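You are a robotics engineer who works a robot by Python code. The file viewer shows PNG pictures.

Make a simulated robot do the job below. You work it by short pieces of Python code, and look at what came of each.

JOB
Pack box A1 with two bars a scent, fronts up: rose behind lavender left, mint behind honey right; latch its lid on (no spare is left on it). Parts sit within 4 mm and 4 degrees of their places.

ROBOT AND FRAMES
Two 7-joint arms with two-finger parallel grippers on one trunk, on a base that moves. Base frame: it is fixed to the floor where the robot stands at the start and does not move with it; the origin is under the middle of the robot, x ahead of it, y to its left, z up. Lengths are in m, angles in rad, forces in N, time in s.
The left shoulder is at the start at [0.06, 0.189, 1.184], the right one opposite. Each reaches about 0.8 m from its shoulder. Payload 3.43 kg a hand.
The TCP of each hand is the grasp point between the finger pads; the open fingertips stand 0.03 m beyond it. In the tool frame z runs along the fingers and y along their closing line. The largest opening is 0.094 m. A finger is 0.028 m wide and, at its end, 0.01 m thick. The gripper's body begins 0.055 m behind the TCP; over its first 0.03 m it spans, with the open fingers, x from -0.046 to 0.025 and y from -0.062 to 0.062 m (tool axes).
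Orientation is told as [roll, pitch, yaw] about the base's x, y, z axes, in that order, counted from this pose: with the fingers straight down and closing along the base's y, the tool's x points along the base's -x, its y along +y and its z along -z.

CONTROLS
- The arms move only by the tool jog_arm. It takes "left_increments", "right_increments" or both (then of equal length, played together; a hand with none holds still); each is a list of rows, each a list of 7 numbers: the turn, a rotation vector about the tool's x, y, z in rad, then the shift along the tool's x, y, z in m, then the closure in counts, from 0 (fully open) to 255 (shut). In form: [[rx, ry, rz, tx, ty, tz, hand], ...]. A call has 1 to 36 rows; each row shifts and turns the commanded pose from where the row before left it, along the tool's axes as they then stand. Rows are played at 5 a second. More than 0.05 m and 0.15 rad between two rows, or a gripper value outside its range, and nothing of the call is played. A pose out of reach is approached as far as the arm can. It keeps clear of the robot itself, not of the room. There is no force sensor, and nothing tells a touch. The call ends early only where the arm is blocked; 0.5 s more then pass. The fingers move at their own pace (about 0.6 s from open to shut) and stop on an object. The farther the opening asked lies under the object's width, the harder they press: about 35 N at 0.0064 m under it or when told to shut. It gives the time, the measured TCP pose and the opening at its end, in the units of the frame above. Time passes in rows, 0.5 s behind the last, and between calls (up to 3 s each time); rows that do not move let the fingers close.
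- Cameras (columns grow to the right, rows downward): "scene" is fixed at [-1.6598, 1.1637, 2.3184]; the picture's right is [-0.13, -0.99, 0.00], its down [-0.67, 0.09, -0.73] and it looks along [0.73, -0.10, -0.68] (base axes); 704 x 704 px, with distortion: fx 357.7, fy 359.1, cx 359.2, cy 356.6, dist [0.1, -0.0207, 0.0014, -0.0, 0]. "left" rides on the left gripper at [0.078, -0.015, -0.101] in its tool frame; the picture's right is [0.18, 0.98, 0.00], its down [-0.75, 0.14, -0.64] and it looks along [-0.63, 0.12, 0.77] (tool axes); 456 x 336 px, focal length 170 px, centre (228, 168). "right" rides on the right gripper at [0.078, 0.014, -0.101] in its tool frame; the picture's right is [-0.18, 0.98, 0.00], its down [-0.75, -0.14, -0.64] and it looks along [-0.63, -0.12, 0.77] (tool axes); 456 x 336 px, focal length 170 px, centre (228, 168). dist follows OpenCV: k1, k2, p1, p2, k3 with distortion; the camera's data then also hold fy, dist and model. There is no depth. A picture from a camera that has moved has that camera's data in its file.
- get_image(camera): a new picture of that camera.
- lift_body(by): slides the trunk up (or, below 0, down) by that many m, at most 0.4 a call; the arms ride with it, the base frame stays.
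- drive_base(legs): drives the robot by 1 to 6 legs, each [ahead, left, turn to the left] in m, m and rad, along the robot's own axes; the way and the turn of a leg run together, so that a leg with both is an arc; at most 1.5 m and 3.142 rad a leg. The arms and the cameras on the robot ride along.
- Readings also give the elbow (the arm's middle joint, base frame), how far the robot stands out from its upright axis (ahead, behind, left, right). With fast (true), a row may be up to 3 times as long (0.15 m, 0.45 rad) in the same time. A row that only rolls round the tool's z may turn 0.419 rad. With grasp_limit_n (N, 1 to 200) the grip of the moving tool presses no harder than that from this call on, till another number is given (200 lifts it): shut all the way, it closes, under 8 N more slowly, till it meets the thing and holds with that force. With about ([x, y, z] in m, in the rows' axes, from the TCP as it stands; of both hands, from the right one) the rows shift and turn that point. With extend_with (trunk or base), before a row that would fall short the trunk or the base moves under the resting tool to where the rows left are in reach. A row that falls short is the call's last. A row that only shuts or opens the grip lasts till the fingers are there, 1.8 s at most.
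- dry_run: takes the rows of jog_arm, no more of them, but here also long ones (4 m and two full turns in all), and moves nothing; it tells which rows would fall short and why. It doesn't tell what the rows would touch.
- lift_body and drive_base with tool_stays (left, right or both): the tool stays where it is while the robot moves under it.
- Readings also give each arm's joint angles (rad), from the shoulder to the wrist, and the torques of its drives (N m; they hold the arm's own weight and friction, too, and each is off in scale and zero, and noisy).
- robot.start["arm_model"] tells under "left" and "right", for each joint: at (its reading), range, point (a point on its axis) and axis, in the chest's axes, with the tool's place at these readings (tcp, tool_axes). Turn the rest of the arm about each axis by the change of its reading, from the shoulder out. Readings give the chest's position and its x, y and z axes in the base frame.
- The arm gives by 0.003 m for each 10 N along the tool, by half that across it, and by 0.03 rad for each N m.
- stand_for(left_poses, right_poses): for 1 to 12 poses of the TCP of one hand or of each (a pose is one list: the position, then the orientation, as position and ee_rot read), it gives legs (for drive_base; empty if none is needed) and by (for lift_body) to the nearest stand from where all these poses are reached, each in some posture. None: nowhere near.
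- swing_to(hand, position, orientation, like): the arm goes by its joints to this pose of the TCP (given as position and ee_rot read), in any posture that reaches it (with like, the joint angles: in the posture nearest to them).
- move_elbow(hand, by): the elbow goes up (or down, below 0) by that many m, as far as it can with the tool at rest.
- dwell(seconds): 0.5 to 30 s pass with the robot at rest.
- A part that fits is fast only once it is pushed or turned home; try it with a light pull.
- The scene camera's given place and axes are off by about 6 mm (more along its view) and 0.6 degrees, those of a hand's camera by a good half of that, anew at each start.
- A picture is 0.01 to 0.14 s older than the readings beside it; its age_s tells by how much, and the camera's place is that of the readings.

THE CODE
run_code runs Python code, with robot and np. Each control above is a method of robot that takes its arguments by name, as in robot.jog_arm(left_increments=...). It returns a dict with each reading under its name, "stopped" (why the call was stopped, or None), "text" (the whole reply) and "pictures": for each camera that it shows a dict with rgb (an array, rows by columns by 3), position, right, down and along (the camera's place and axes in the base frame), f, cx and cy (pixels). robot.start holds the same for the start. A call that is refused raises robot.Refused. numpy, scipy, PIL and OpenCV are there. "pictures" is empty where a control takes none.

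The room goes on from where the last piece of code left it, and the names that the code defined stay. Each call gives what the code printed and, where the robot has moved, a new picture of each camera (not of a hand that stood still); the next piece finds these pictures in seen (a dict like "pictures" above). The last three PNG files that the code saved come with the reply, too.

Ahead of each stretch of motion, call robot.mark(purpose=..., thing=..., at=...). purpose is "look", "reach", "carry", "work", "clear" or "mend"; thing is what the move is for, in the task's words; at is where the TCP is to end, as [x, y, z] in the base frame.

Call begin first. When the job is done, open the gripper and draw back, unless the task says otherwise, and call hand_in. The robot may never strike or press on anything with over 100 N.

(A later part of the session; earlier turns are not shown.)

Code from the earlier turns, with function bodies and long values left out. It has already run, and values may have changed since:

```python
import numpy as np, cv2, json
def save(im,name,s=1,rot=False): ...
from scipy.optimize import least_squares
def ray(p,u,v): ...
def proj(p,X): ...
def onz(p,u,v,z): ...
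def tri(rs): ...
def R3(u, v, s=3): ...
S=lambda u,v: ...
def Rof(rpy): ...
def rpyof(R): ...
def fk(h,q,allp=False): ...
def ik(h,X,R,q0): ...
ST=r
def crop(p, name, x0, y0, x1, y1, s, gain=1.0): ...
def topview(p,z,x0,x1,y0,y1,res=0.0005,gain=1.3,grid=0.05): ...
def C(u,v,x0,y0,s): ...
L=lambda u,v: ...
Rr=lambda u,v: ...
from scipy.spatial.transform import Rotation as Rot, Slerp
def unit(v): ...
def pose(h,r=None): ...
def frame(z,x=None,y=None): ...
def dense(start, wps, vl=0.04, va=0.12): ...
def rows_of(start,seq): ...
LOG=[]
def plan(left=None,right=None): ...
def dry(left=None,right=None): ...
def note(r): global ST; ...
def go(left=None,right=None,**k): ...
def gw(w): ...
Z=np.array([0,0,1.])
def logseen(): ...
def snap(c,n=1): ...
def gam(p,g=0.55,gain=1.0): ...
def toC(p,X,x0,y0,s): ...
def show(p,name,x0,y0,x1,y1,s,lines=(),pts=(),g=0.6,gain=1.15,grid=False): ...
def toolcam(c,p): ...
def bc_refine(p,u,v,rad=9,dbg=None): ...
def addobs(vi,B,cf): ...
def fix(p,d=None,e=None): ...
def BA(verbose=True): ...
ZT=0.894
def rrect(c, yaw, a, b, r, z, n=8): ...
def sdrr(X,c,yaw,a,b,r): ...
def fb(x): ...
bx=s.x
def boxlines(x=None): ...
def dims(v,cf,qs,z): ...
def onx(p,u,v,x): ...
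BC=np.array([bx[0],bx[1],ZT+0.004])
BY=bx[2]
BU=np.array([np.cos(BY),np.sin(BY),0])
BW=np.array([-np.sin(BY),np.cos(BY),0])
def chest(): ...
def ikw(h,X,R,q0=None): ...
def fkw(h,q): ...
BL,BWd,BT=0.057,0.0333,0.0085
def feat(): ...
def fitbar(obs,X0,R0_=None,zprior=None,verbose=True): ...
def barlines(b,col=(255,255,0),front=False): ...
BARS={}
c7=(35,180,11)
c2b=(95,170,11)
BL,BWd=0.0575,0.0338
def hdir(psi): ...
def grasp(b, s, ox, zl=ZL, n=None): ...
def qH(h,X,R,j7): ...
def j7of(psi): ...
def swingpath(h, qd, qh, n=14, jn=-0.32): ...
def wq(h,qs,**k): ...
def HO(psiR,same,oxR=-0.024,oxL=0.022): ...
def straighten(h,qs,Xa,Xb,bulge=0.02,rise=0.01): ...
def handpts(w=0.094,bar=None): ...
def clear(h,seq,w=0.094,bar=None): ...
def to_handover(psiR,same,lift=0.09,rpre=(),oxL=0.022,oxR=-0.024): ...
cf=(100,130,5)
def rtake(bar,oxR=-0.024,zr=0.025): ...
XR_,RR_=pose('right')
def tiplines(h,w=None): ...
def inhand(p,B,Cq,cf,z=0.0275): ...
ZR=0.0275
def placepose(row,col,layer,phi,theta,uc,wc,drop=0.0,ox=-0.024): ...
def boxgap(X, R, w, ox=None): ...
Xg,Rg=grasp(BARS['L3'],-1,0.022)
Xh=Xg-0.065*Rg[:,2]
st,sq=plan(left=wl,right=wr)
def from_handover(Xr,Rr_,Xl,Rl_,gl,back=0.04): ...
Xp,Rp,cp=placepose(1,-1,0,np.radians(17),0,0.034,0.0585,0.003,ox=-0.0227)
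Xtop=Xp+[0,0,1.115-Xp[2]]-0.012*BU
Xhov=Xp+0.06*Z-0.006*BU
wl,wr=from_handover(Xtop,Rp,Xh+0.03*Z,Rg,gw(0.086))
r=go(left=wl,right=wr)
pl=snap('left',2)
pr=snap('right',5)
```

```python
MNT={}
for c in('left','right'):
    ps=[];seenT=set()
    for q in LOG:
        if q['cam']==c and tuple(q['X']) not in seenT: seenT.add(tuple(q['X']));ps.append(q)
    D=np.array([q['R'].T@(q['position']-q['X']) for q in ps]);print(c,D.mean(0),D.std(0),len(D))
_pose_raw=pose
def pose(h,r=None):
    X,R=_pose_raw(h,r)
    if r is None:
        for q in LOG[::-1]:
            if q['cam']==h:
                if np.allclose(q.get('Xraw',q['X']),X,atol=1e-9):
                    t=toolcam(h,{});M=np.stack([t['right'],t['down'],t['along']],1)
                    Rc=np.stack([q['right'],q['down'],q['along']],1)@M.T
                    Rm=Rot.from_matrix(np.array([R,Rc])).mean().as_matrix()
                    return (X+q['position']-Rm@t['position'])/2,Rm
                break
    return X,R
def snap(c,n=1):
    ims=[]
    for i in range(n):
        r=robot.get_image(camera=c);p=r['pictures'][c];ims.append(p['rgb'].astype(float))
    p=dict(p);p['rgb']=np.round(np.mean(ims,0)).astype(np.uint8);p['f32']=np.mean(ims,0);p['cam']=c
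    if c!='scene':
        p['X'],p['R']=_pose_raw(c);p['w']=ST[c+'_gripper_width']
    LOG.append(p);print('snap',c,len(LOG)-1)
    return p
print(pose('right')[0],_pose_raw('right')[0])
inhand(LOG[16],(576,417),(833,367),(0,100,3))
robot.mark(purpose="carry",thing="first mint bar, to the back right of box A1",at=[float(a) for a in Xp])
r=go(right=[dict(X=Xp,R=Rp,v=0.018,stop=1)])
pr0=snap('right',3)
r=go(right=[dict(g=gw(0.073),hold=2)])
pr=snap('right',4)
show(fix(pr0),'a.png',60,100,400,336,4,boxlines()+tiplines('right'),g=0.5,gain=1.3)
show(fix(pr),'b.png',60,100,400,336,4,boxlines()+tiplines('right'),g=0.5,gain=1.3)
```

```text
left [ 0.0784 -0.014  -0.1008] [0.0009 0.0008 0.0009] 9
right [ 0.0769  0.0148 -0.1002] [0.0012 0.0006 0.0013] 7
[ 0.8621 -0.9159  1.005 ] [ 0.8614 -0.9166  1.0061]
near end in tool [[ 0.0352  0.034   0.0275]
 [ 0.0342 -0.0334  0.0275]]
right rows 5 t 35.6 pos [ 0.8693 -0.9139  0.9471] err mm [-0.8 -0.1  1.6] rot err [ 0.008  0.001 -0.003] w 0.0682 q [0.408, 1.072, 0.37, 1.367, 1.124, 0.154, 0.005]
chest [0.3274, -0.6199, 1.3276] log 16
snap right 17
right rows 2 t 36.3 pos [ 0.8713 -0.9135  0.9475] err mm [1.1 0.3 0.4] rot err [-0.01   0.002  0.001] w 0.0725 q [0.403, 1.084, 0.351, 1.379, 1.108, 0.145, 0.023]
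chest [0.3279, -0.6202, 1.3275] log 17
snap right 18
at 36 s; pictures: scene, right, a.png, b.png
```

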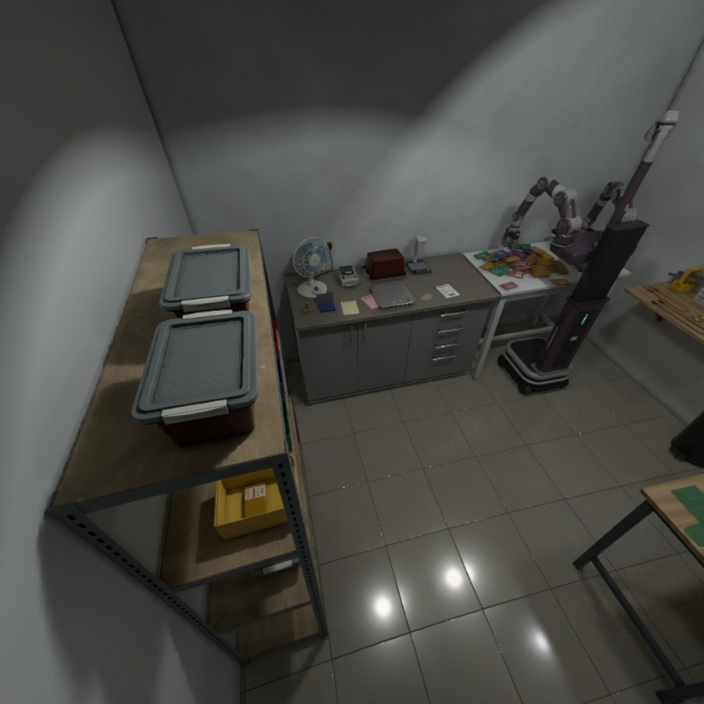

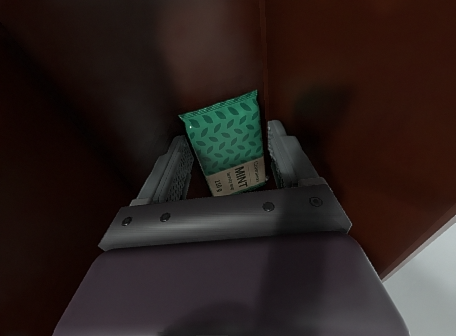

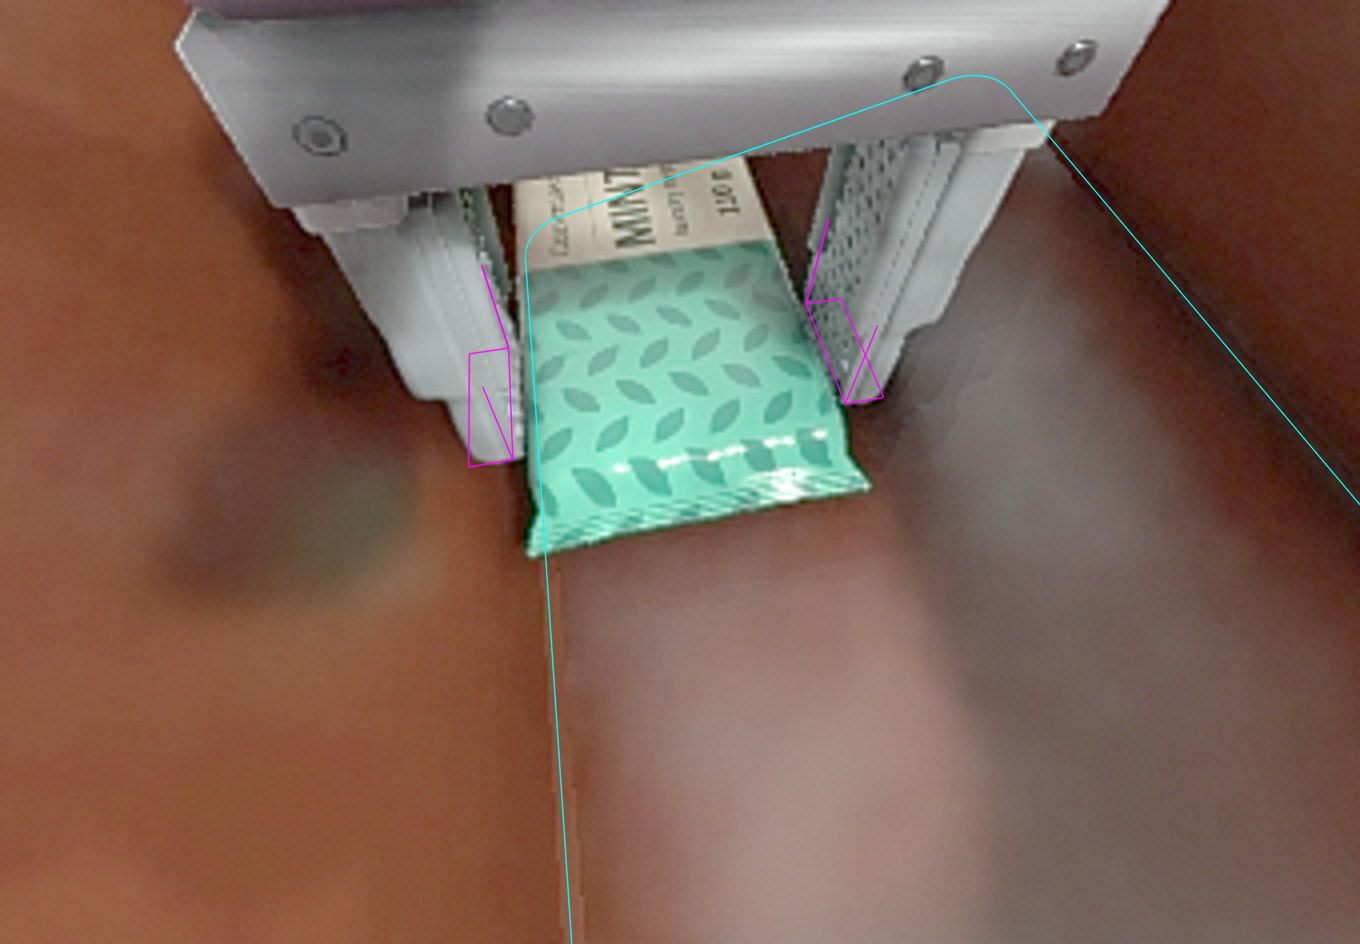

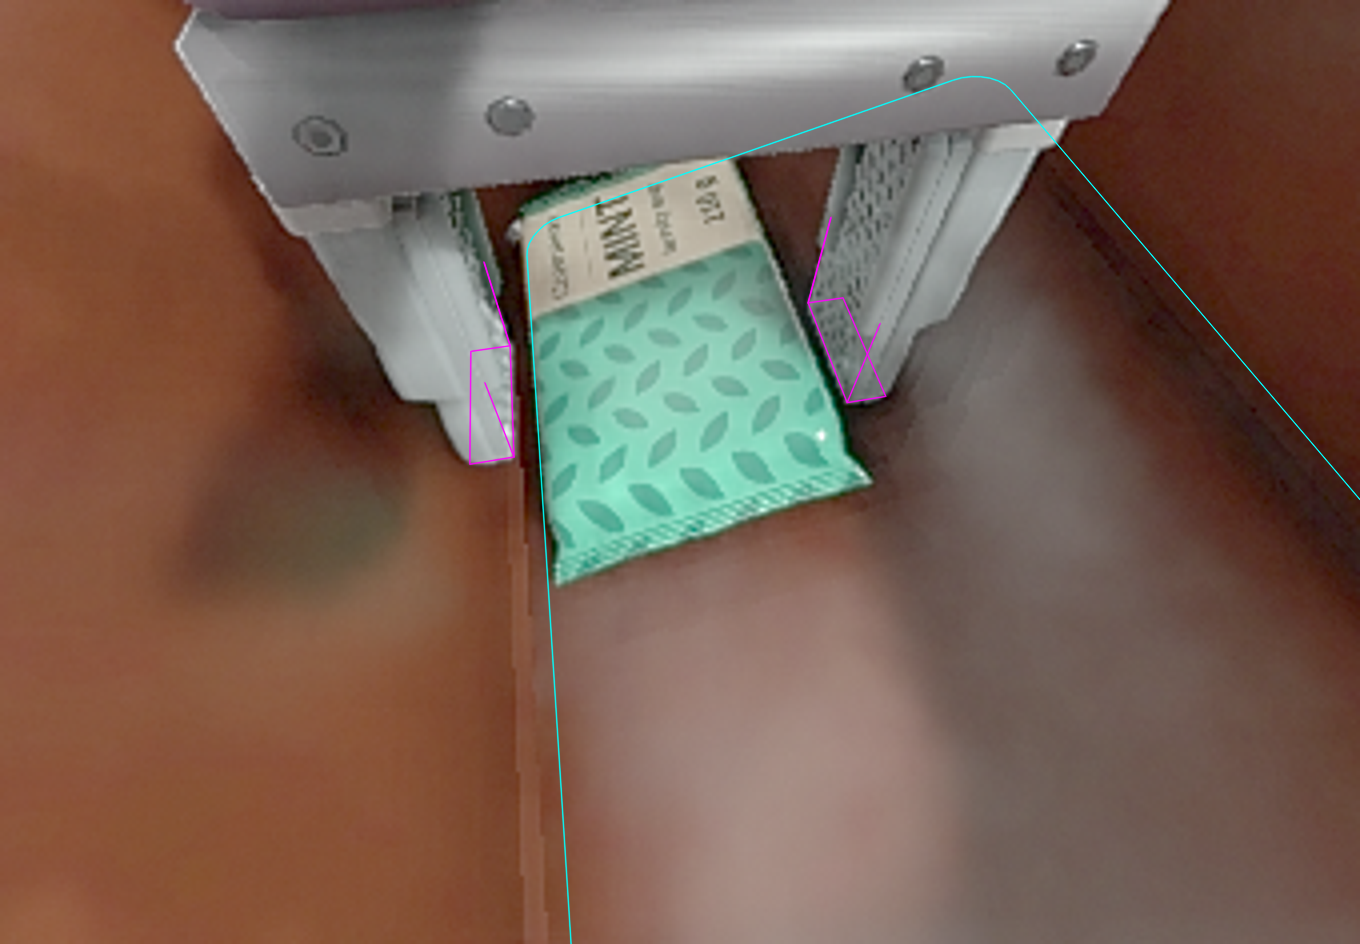

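```python
X,R=pose('right')
robot.mark(purpose="clear",thing="first mint bar",at=[float(a) for a in Xtop])
r=go(right=[dict(X=X-0.025*R[:,2],v=0.025),dict(X=Xtop,v=0.045)])
pr=snap('right',5)
show(fix(pr),'a.png',0,100,456,336,3,boxlines(),g=0.5,gain=1.3)
show(fix(LOG[15]),'b.png',130,170,330,336,7,g=0.8)
```

```text
right rows 6 t 38.0 pos [ 0.8561 -0.9155  1.1134] err mm [-2.2  0.3 -1.6] rot err [ 0.    -0.002 -0.002] w 0.0725 q [0.417, 0.78, -0.017, 1.868, 0.499, 0.281, 0.632]
chest [0.3276, -0.6201, 1.3275] log 18
snap right 19
at 38 s; pictures: scene, right, a.png, b.png
```

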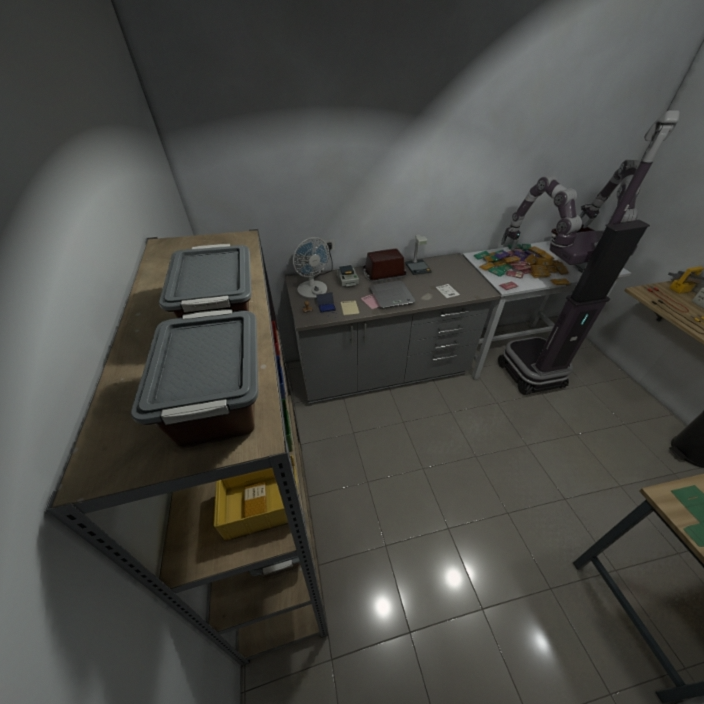

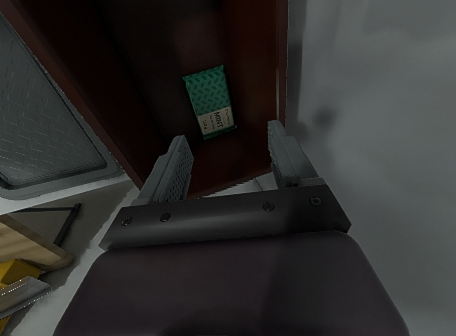

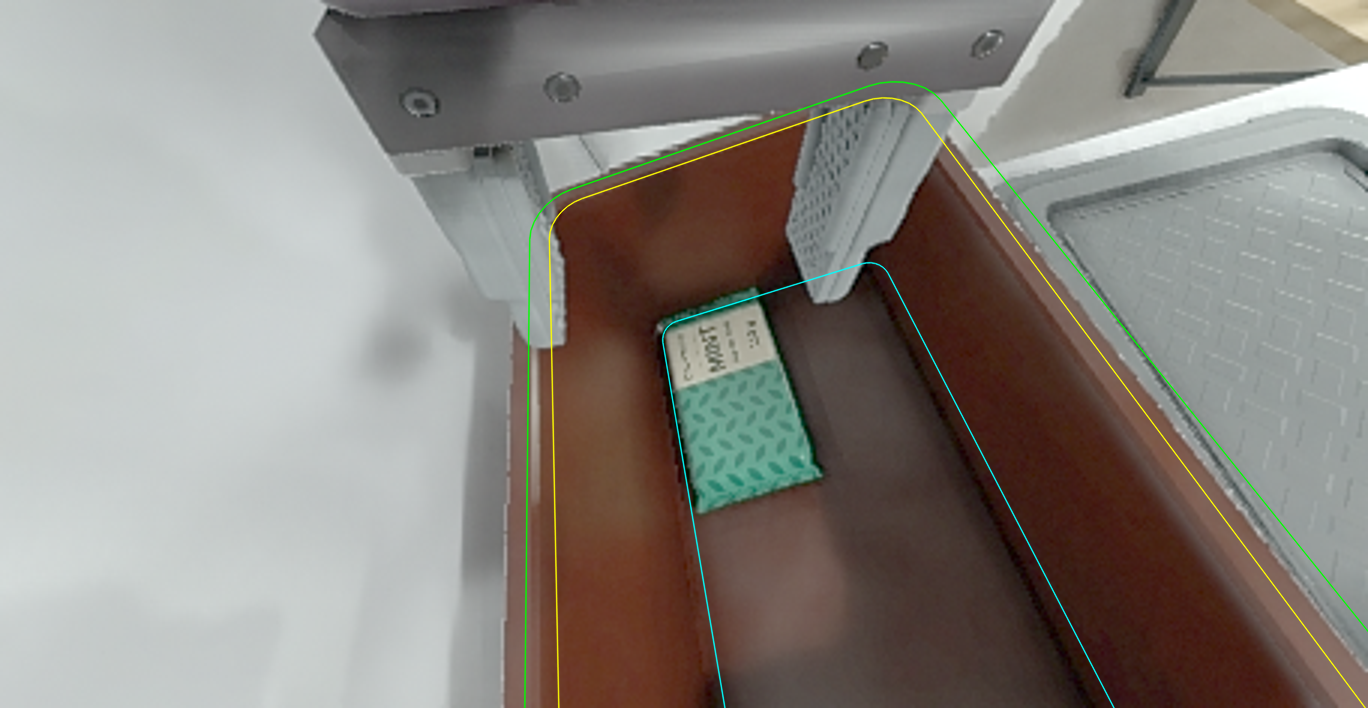

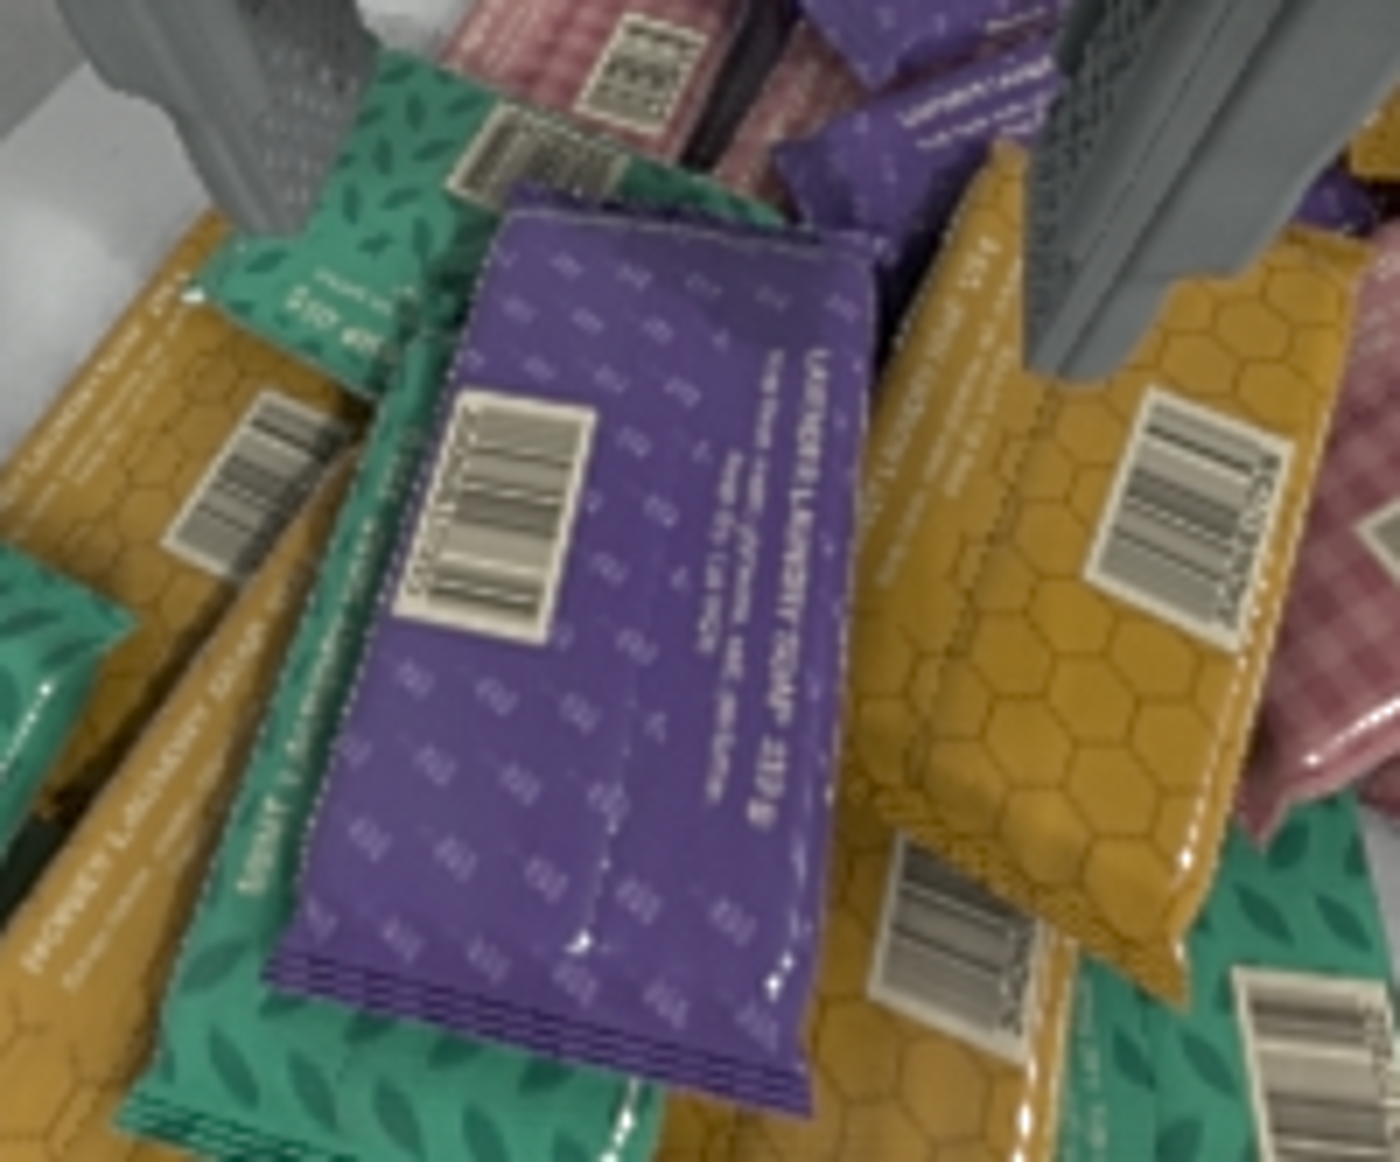

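```python
show(fix(LOG[19]),'a.png',150,130,330,290,8,g=0.5,gain=1.3)
def setbox():
    global BC,BY,BU,BW
    BC=np.array([bx[0],bx[1],ZT+0.004]);BY=bx[2];BU=np.array([np.cos(BY),np.sin(BY),0]);BW=np.array([-np.sin(BY),np.cos(BY),0])
def refitbox(obs,sw=0.003):
    x0=bx[:3].copy()
    def f(x):
        res=[]
        for v,cf,kind,pts in obs:
            a,b,r,z=dict(out=(bx[4],bx[5],bx[6],bx[3]-0.001),inn=(bx[7],bx[8],bx[9],bx[3]),flo=(bx[10],bx[11],0.012,ZT+0.004))[kind]
            p=fix(LOG[v]);res+=[sdrr(onz(p,*C(*q,*cf),z),x[:2],x[2],a,b,r)/(0.0007 if kind!='flo' else 0.0012) for q in pts]
        return np.r_[res,(x[:2]-x0[:2])@BW[:2]/sw,(x[2]-x0[2])/0.05]
    s=least_squares(f,x0,loss='soft_l1',x_scale=[.001,.001,.01]);d=s.x-x0
    print('box',s.x,'du,dw mm',round(d[:2]@BU[:2]*1000,1),round(d[:2]@BW[:2]*1000,1),'dyaw',round(d[2],4),'res',s.fun.round(1));bx[:3]=s.x;setbox()
def inbox(v,cf,qs,layer=0):
    Q=np.array([onz(fix(LOG[v]),*C(*q,*cf),BC[2]+BT+2*BT*layer) for q in qs])-BC;print('u,w mm',np.round(np.stack([Q@BU,Q@BW],1)*1000,1).tolist())
c3=(0,100,3)
refitbox([(19,c3,'out',[(513,330),(507,500),(503,700),(990,185),(1130,370),(1250,515),(1365,660)]),(19,c3,'flo',[(960,455),(1085,700),(700,620)]),(19,c3,'inn',[(620,185),(790,127)])])
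inbox(19,c3,[(657,322),(756,288),(823,476),(698,514)])
inbox(18,(60,100,4),[(872,482),(556,585)])
show(fix(LOG[19]),'b.png',0,100,456,336,3,boxlines(),g=0.5,gain=1.3)
BL,BWd=0.057,0.0334
c15=(130,170,7)
BARS['L3']=fitbar([(7,c7,dict(B=(1290,398),C=(1240,700),D=(685,760),a=(945,435),b=(1090,425),c=(1073,520),d=(922,535))),(2,c2b,dict(B=(1058,120),C=(1055,330),D=(585,380))),
 (15,c15,dict(A=(260,980),B=(515,178),C=(888,238),D=(815,1122),a=(388,615),b=(460,388),c=(598,408),d=(547,647)))],*BARS['L3'])
BARS['H2']=fitbar([(7,c7,dict(A=(1205,1152),B=(728,1003),D=(1402,800),a=(1025,1070),b=(888,1022),c=(965,908),d=(1097,942))),(2,c2b,dict(A=(1095,655),B=(660,570),D=(1190,425),c=(845,488),d=(962,508))),(0,(0,0,3),dict(m=(1218,496))),
 (15,c15,dict(A=(1368,245),B=(1188,1010),D=(1000,140),a=(1296,445),b=(1238,652),c=(1083,577),d=(1150,385)))],*BARS['H2'])
```

```text
box [ 0.8451 -0.8815  0.1732] du,dw mm 6.7 0.3 dyaw 0.0045 res [ 0.8  1.6  0.8  1.5 -0.   2.3  2.6 -2.8 -2.  -1.4  0.6 -0.6  0.1  0.1]
u,w mm [[70.3, -117.9], [-1.3, -119.8], [-4.3, -3.1], [65.9, -1.4]]
u,w mm [[-4.4, -4.2], [66.0, -2.1]]
c [ 0.7295 -0.2755  0.9542] x [ 0.392 -0.92   0.025] y [0.92  0.392 0.013] n [-0.022  0.018  1.   ] sd [0.4 0.3 0.9] [1.5 1.6 0.5] res 1.6 0.72
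c [ 0.6775 -0.3269  0.941 ] x [-0.07   0.991 -0.115] y [-0.982 -0.049  0.181] n [0.174 0.126 0.977] sd [0.4 0.4 0.7] [1.3 1.8 0.5] res 1.5 0.6
at 38 s; pictures: a.png, b.png
```

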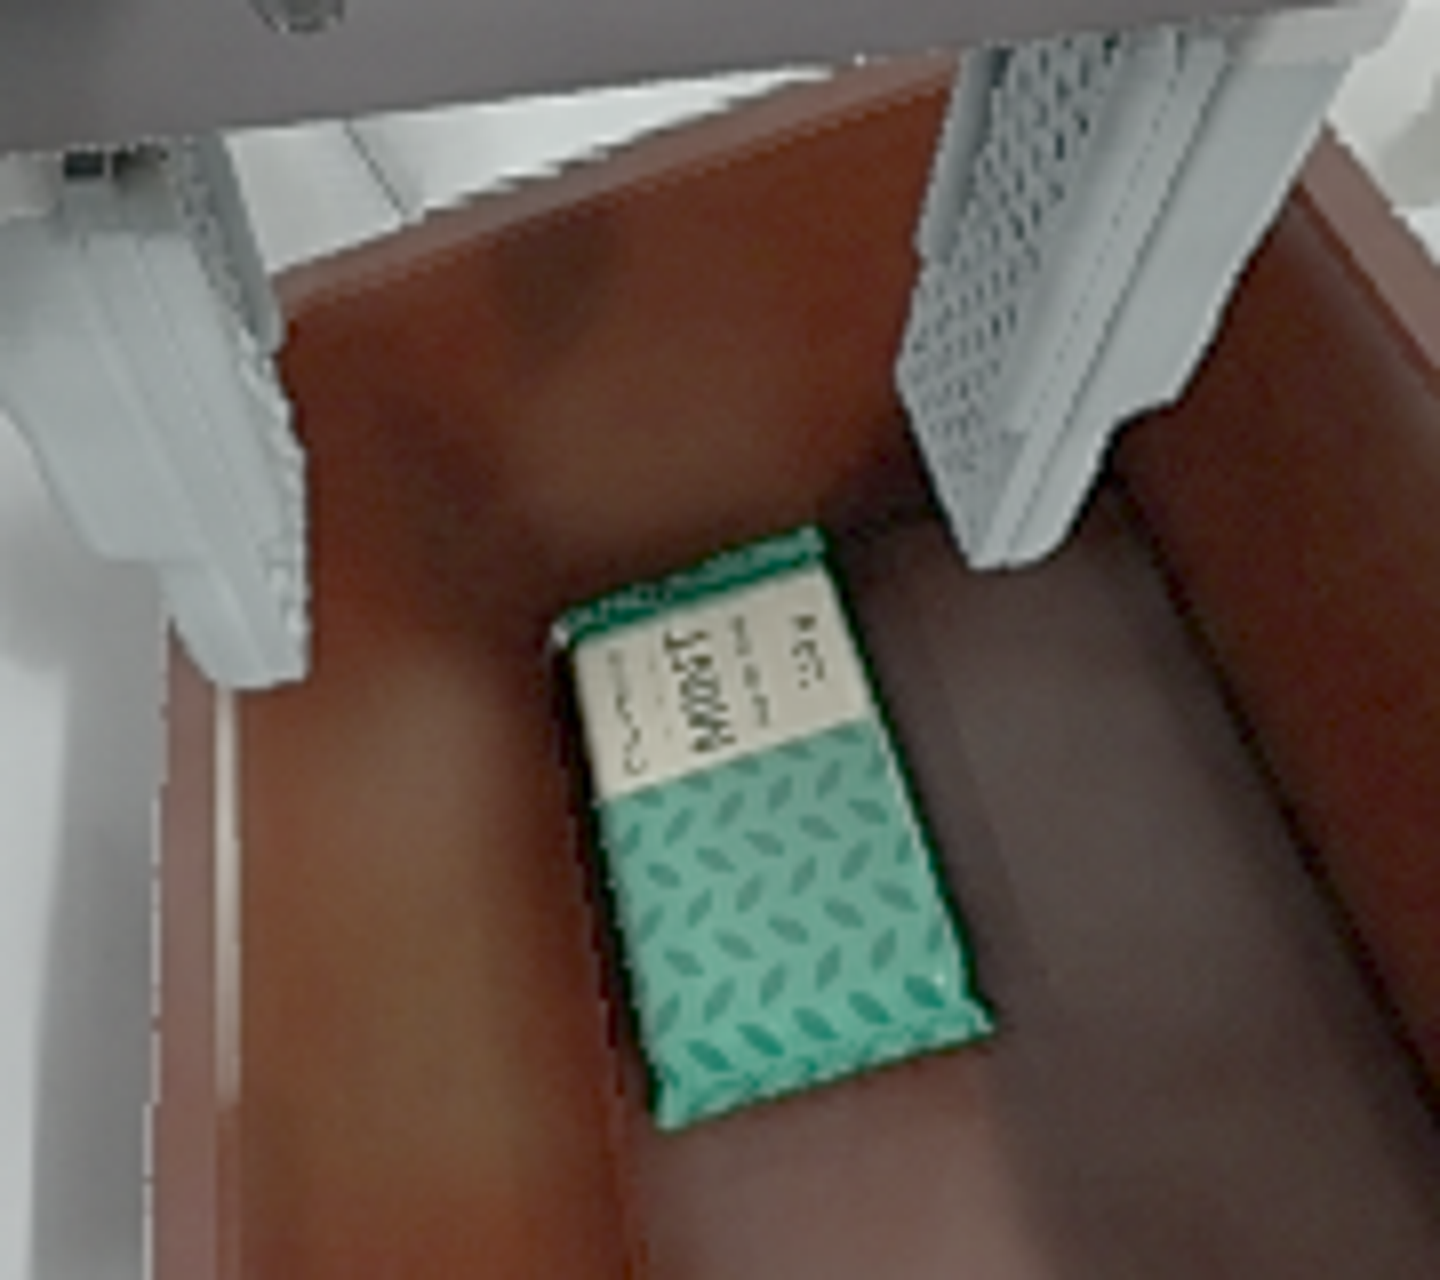

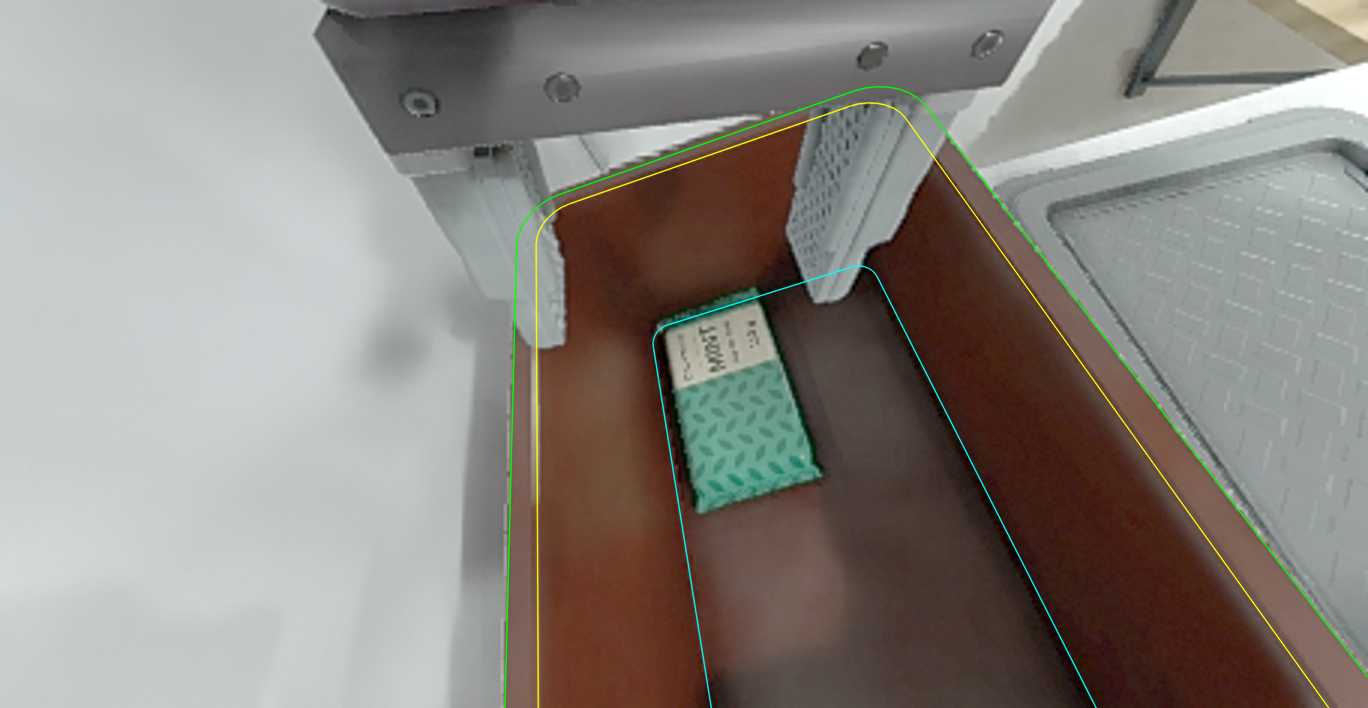

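```python
ZF=0.901
def setbox():
    global BC,BY,BU,BW
    BC=np.array([bx[0],bx[1],ZF]);BY=bx[2];BU=np.array([np.cos(BY),np.sin(BY),0]);BW=np.array([-np.sin(BY),np.cos(BY),0])
setbox()
def boxgap(X,R,w,ox=None):
    out=[]
    sets=[handpts(w)]+([np.array([(ox+sx*BL,sy*0.0345,ZR+sz*BT) for sx in(1,-1) for sy in(1,-1) for sz in(1,-1)])] if ox is not None else [])
    for Hp in sets:
        Q=Hp@R.T+X-BC;u,v,h=Q@BU,Q@BW,Q[:,2];m=h<0.134
        gu=0.0755+0.118*h-abs(u);gv=0.116+0.118*h-abs(v)
        out.append([round(float(a)*1000,1) for a in(gu[m].min(),gv[m].min(),h.min())] if m.any() else None)
    return out
inbox(19,(150,130,8),[(552,622),(820,527),(997,1028),(660,1132)])
bp=lambda u,w,h:BC+u*BU+w*BW+h*Z
a=np.radians(-3);Rn=frame(-Z*np.cos(a)+BU*np.sin(a),x=BW)
tip=lambda P_,R:P_-0.03*R[:,2]
X1=tip(bp(-0.0195,-0.052,0.004),Rn);X2=tip(bp(-0.0075,-0.052,0.004),Rn)
print(boxgap(X1,Rn,0.0),boxgap(X2,Rn,0.0),boxgap(X1+0.05*Z,Rn,0.0))
Xa=X1+0.12*Z+0.008*BU
Xend=X1+0.175*Z+0.008*BU
w=[dict(X=Xa,R=Rn,g=250,T=3),dict(X=X1+0.02*Z,v=0.04),dict(X=X1,v=0.015,stop=1,b=1.2),dict(X=X2,v=0.005,stop=1,b=1.0),dict(X=X2-0.005*BU+0.005*Z,v=0.01),dict(X=Xend,v=0.045)]
st,sq=plan(right=w)
for X,R,g in sq['right']:print(((X-BC)@np.stack([BU,BW,Z],1)).round(3),round(g),boxgap(X,R,0.0943*(1-g/255)))
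r=dry(right=w)
```

```text
u,w mm [[69.8, -115.7], [-2.2, -118.4], [-4.8, -3.0], [65.6, -0.9]]
[[9.4, 28.1, 3.5]] [[21.4, 28.1, 3.5]] [[52.4, 56.3, 53.5]]
[ 0.004 -0.037  0.206] 80 [None]
[-0.001 -0.042  0.189] 135 [None]
[-0.005 -0.047  0.172] 191 [None]
[-0.01  -0.051  0.151] 240 [[66.5, 65.2, 121.0]]
[-0.013 -0.052  0.119] 250 [[60.9, 60.4, 88.5]]
[-0.016 -0.052  0.083] 250 [[53.8, 56.2, 52.8]]
[-0.018 -0.052  0.054] 250 [[12.1, 30.5, 23.6]]
[-0.018 -0.052  0.039] 250 [[10.0, 28.7, 8.5]]
[-0.018 -0.052  0.034] 250 [[9.4, 28.1, 3.4]]
[-0.016 -0.052  0.034] 250 [[11.2, 28.1, 3.4]]
[-0.012 -0.052  0.034] 250 [[15.4, 28.1, 3.4]]
[-0.008 -0.052  0.034] 250 [[19.6, 28.1, 3.4]]
[-0.006 -0.052  0.034] 250 [[21.4, 28.1, 3.4]]
[-0.008 -0.052  0.036] 250 [[20.0, 28.3, 5.5]]
[-0.01  -0.052  0.053] 250 [[19.5, 30.3, 22.4]]
[-0.011 -0.052  0.088] 250 [[59.3, 56.8, 57.9]]
[-0.01  -0.052  0.127] 250 [[64.1, 61.4, 96.6]]
[-0.01  -0.052  0.167] 250 [None]
[-0.01  -0.052  0.198] 250 [None]
[-0.01  -0.052  0.209] 250 [None]
rows [20]
every row is in reach
at 38 s; pictures: scene
```

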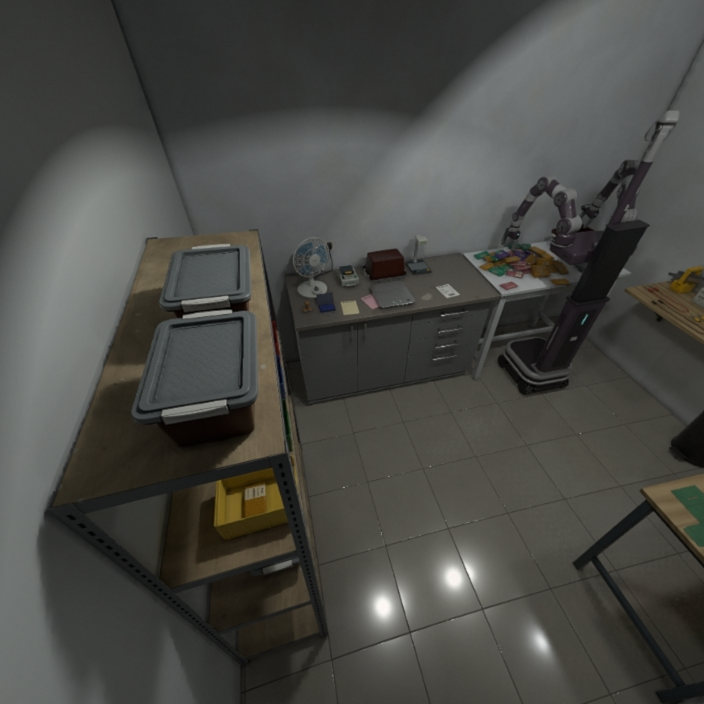

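```python
robot.mark(purpose="mend",thing="first mint bar, to push it 5 mm back into its place",at=[float(a) for a in X2])
r=go(right=w[:3])
pr=snap('right',4)
print(((pose('right')[0]-BC)@np.stack([BU,BW,Z],1)).round(4))
show(fix(pr),'a.png',60,100,400,336,4,boxlines()+tiplines('right'),g=0.5,gain=1.3)
```

```text
right rows 9 t 40.2 pos [ 0.8373 -0.9376  0.9353] err mm [ 0.9 -1.8  0.3] rot err [ 0.003 -0.003  0.004] w 0.0016 q [0.405, 1.318, -0.007, 1.407, -0.047, 0.468, 1.136]
chest [0.3279, -0.6202, 1.3275] log 19
snap right 20
[-0.017  -0.0533  0.0342]
at 40 s; pictures: scene, right, a.png
```

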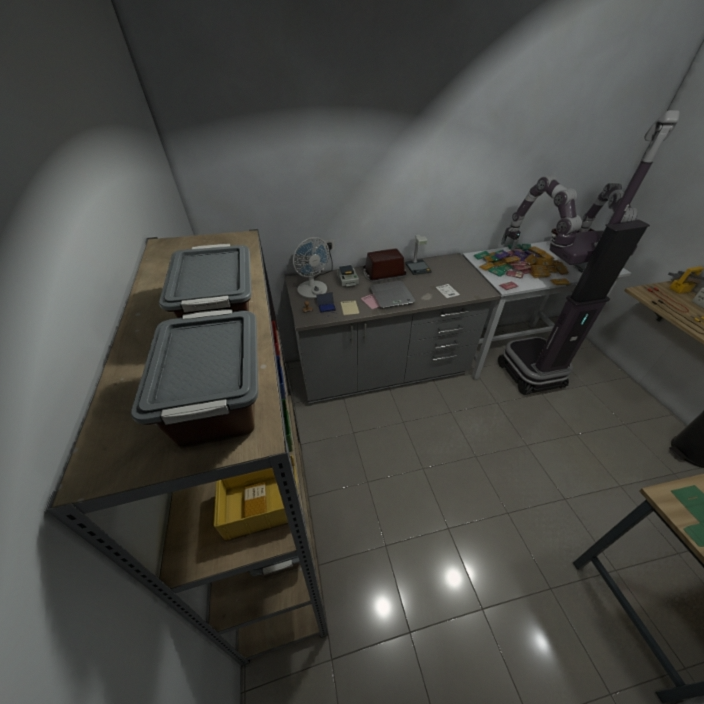

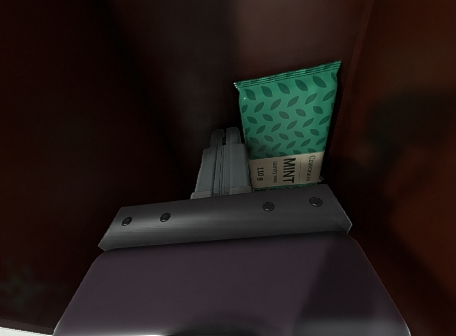

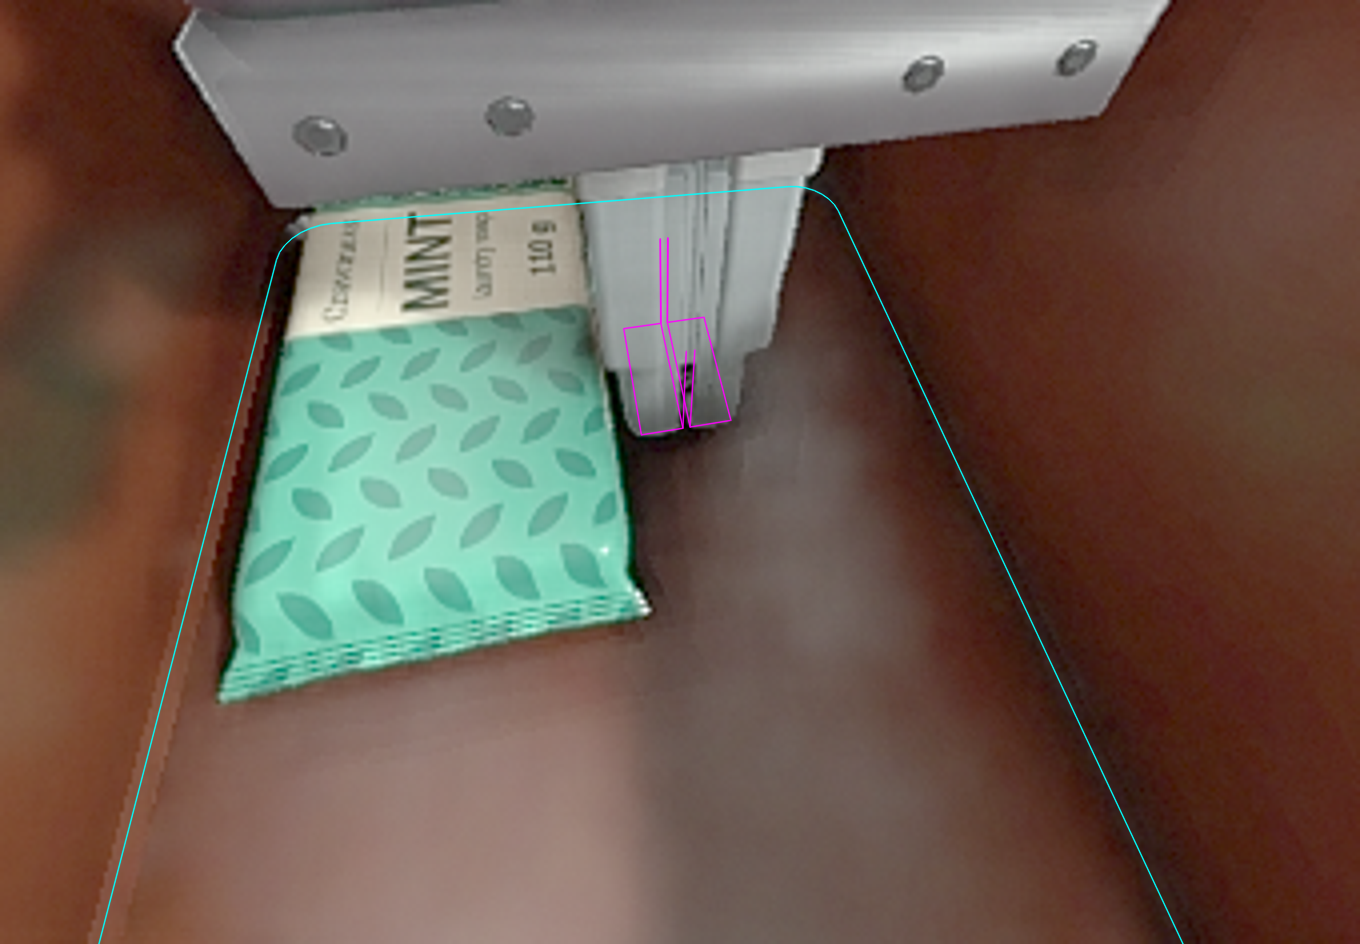

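```python
c4_=(60,100,4)
M3=lambda:np.stack([BU,BW,Z],1)
for a,b,c in(((872,482),(997,1028),(650,611)),((556,585),(660,1132),(219,703))):
    X,e=tri([ray(fix(LOG[18]),*C(*a,*c4_)),ray(fix(LOG[19]),*C(*b,150,130,8)),ray(fix(LOG[20]),*C(*c,*c4_))]);print((X-BC)@M3(),e)
inbox(20,c4_,[(650,611),(219,703)])
X2=tip(bp(-0.008,-0.053,0.004),Rn)
r=go(right=[dict(X=X2,R=Rn,v=0.005,stop=1,b=1.0)])
pr0=snap('right',3)
robot.mark(purpose="clear",thing="first mint bar",at=[float(a) for a in Xend])
r=go(right=[dict(X=X2-0.005*BU+0.005*Z,v=0.01),dict(X=Xend,v=0.045)])
pr=snap('right',4)
show(fix(pr0),'a.png',60,100,400,336,4,boxlines(),g=0.5,gain=1.3)
show(fix(pr),'b.png',60,100,400,336,4,boxlines(),g=0.5,gain=1.3)
```

```text
[-0.0046 -0.0032  0.0088] [0.0005, 0.0003, 0.0005]
[ 0.0665 -0.0023  0.0034] [0.0005, 0.0007, 0.0006]
u,w mm [[-5.0, -3.6], [63.5, -1.3]]
right rows 4 t 41.5 pos [ 0.8462 -0.9347  0.936 ] err mm [-1.7  0.1  1. ] rot err [ 0.002 -0.003  0.007] w 0.0012 q [0.394, 1.344, -0.021, 1.358, -0.042, 0.504, 1.141]
chest [0.3275, -0.6201, 1.3275] log 20
snap right 21
right rows 7 t 43.3 pos [ 0.8439 -0.9354  1.1114] err mm [-0.4 -1.   1.4] rot err [-0.003 -0.003  0.001] w 0.0013 q [0.396, 0.904, -0.058, 1.609, -0.031, 0.728, 1.127]
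chest [0.3278, -0.6202, 1.3275] log 21
snap right 22
at 43 s; pictures: scene, right, a.png, b.png
```

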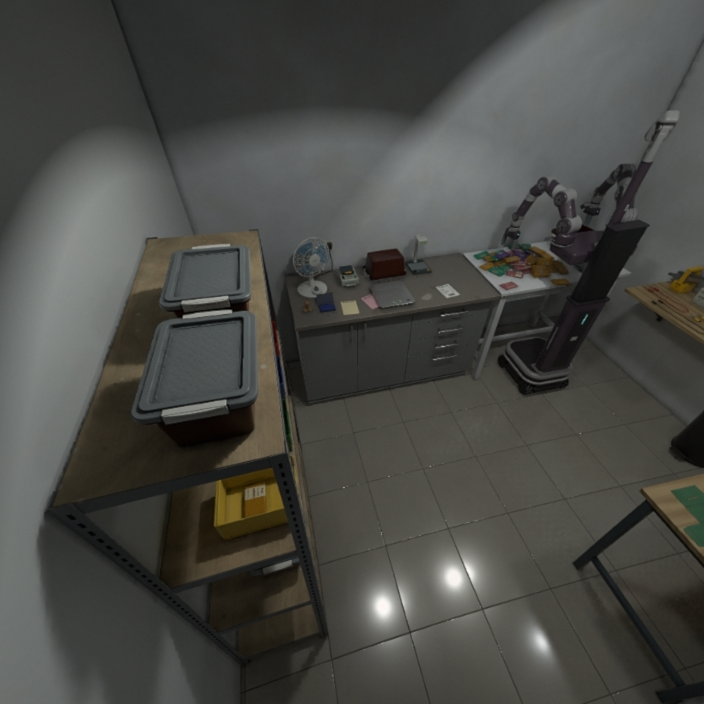

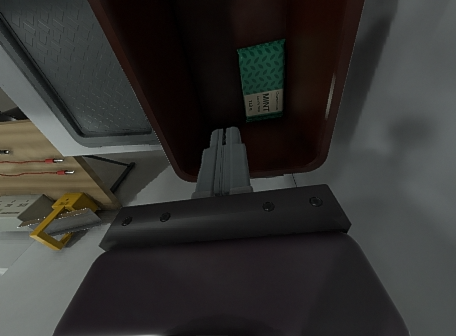

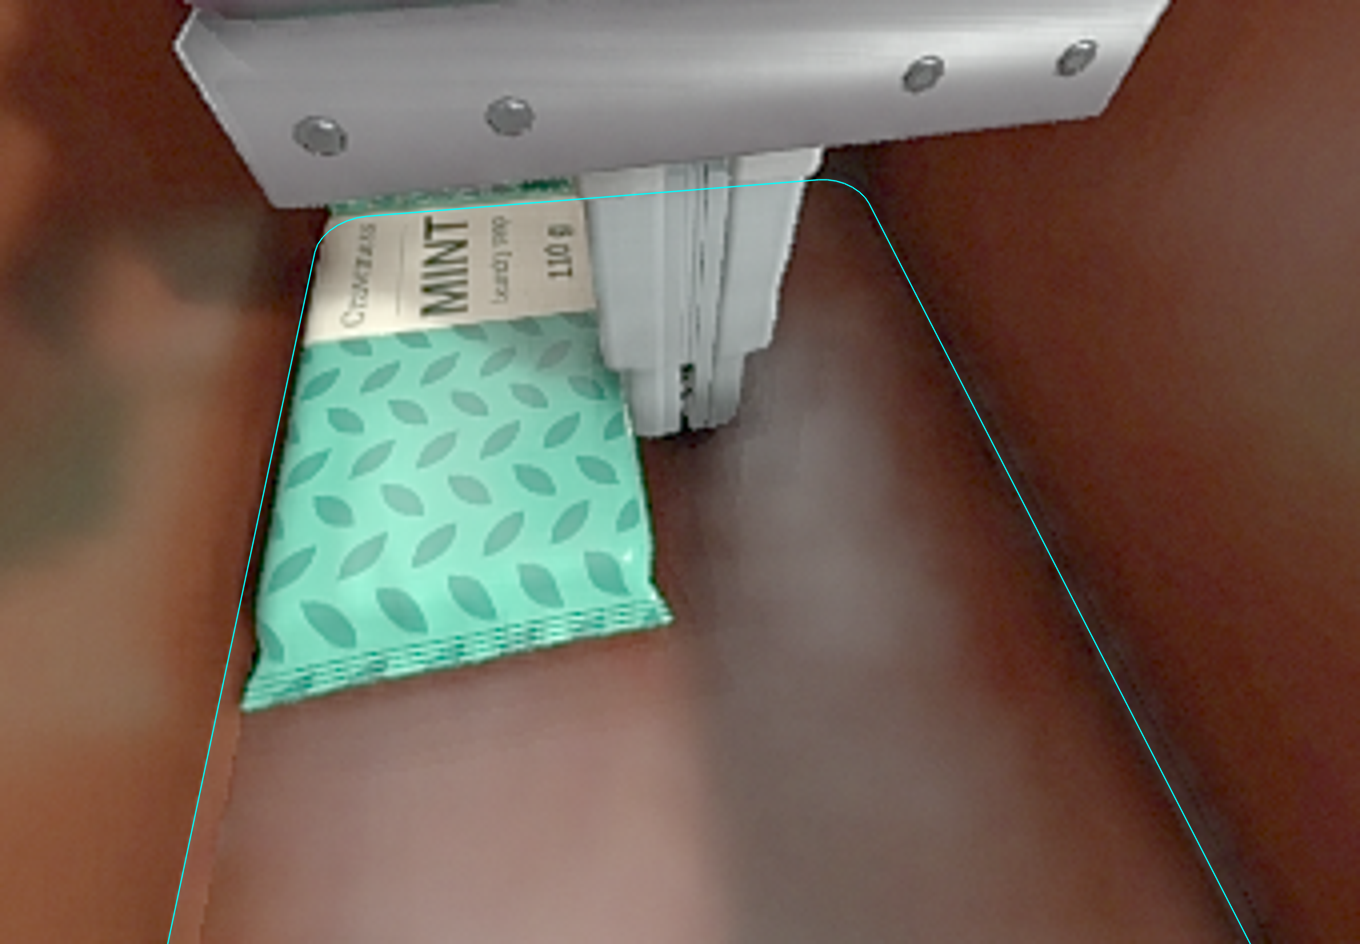

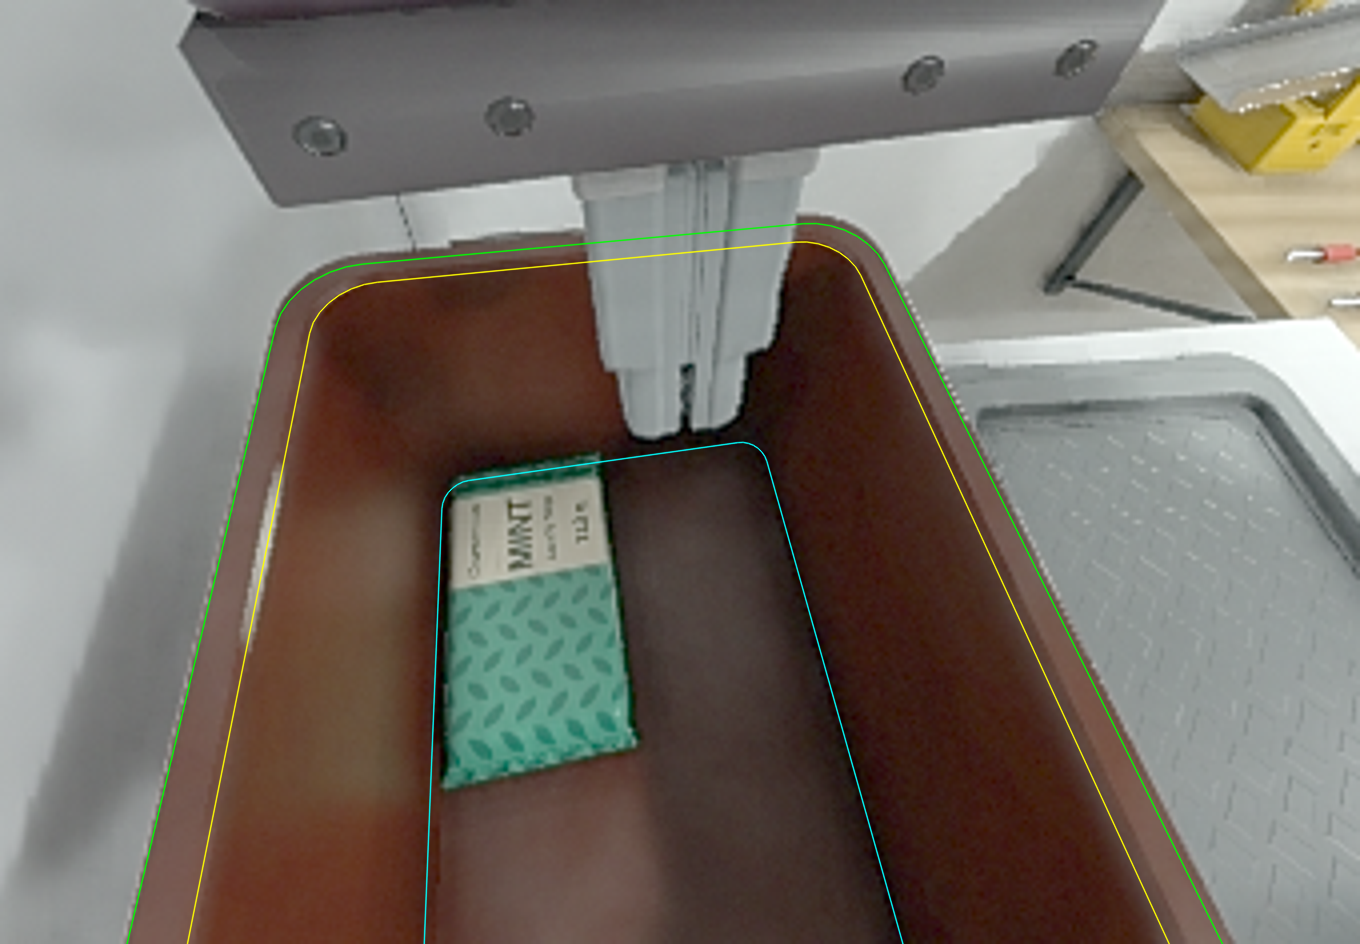

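```python
inbox(22,c4_,[(455,478),(599,453),(637,746),(442,790)]);inbox(21,c4_,[(672,622),(242,712)])
ZL=0.025
Xg,Rg=grasp(BARS['L3'],-1,0.022,ZL);print(Xg,pose('left')[1].T@(Xg-pose('left')[0]))
robot.mark(purpose="reach",thing="first lavender bar",at=[float(a) for a in Xg])
def pick(Xg,Rg,wopen=0.083):
    X,R=pose('left')
    r=go(left=[dict(X=Xg-0.03*Rg[:,2],R=Rg,g=gw(wopen),v=0.025),dict(X=Xg,v=0.018,stop=1),dict(hold=1),dict(g=255,hold=1)],grasp_limit_n=28)
    return snap('left',2)
p=pick(Xg,Rg)
show(fix(p),'a.png',100,130,360,336,5,barlines(BARS['L3'])+tiplines('left'),g=0.8)
```

```text
u,w mm [[70.3, -114.8], [3.7, -117.2], [2.2, -0.4], [71.7, 0.7]]
u,w mm [[1.3, -0.4], [69.1, 1.3]]
[ 0.7376 -0.2953  0.9797] [0.0043 0.003  0.0672]
left rows 7 t 45.6 pos [ 0.7377 -0.2933  0.9804] err mm [0.1 2.  0.7] rot err [-0.005 -0.     0.003] w 0.0684 q [0.25, 0.833, 0.511, 1.511, 0.106, 0.271, -1.625]
chest [0.3274, -0.6193, 1.3277] log 22
snap left 23
at 46 s; pictures: scene, left, a.png
```

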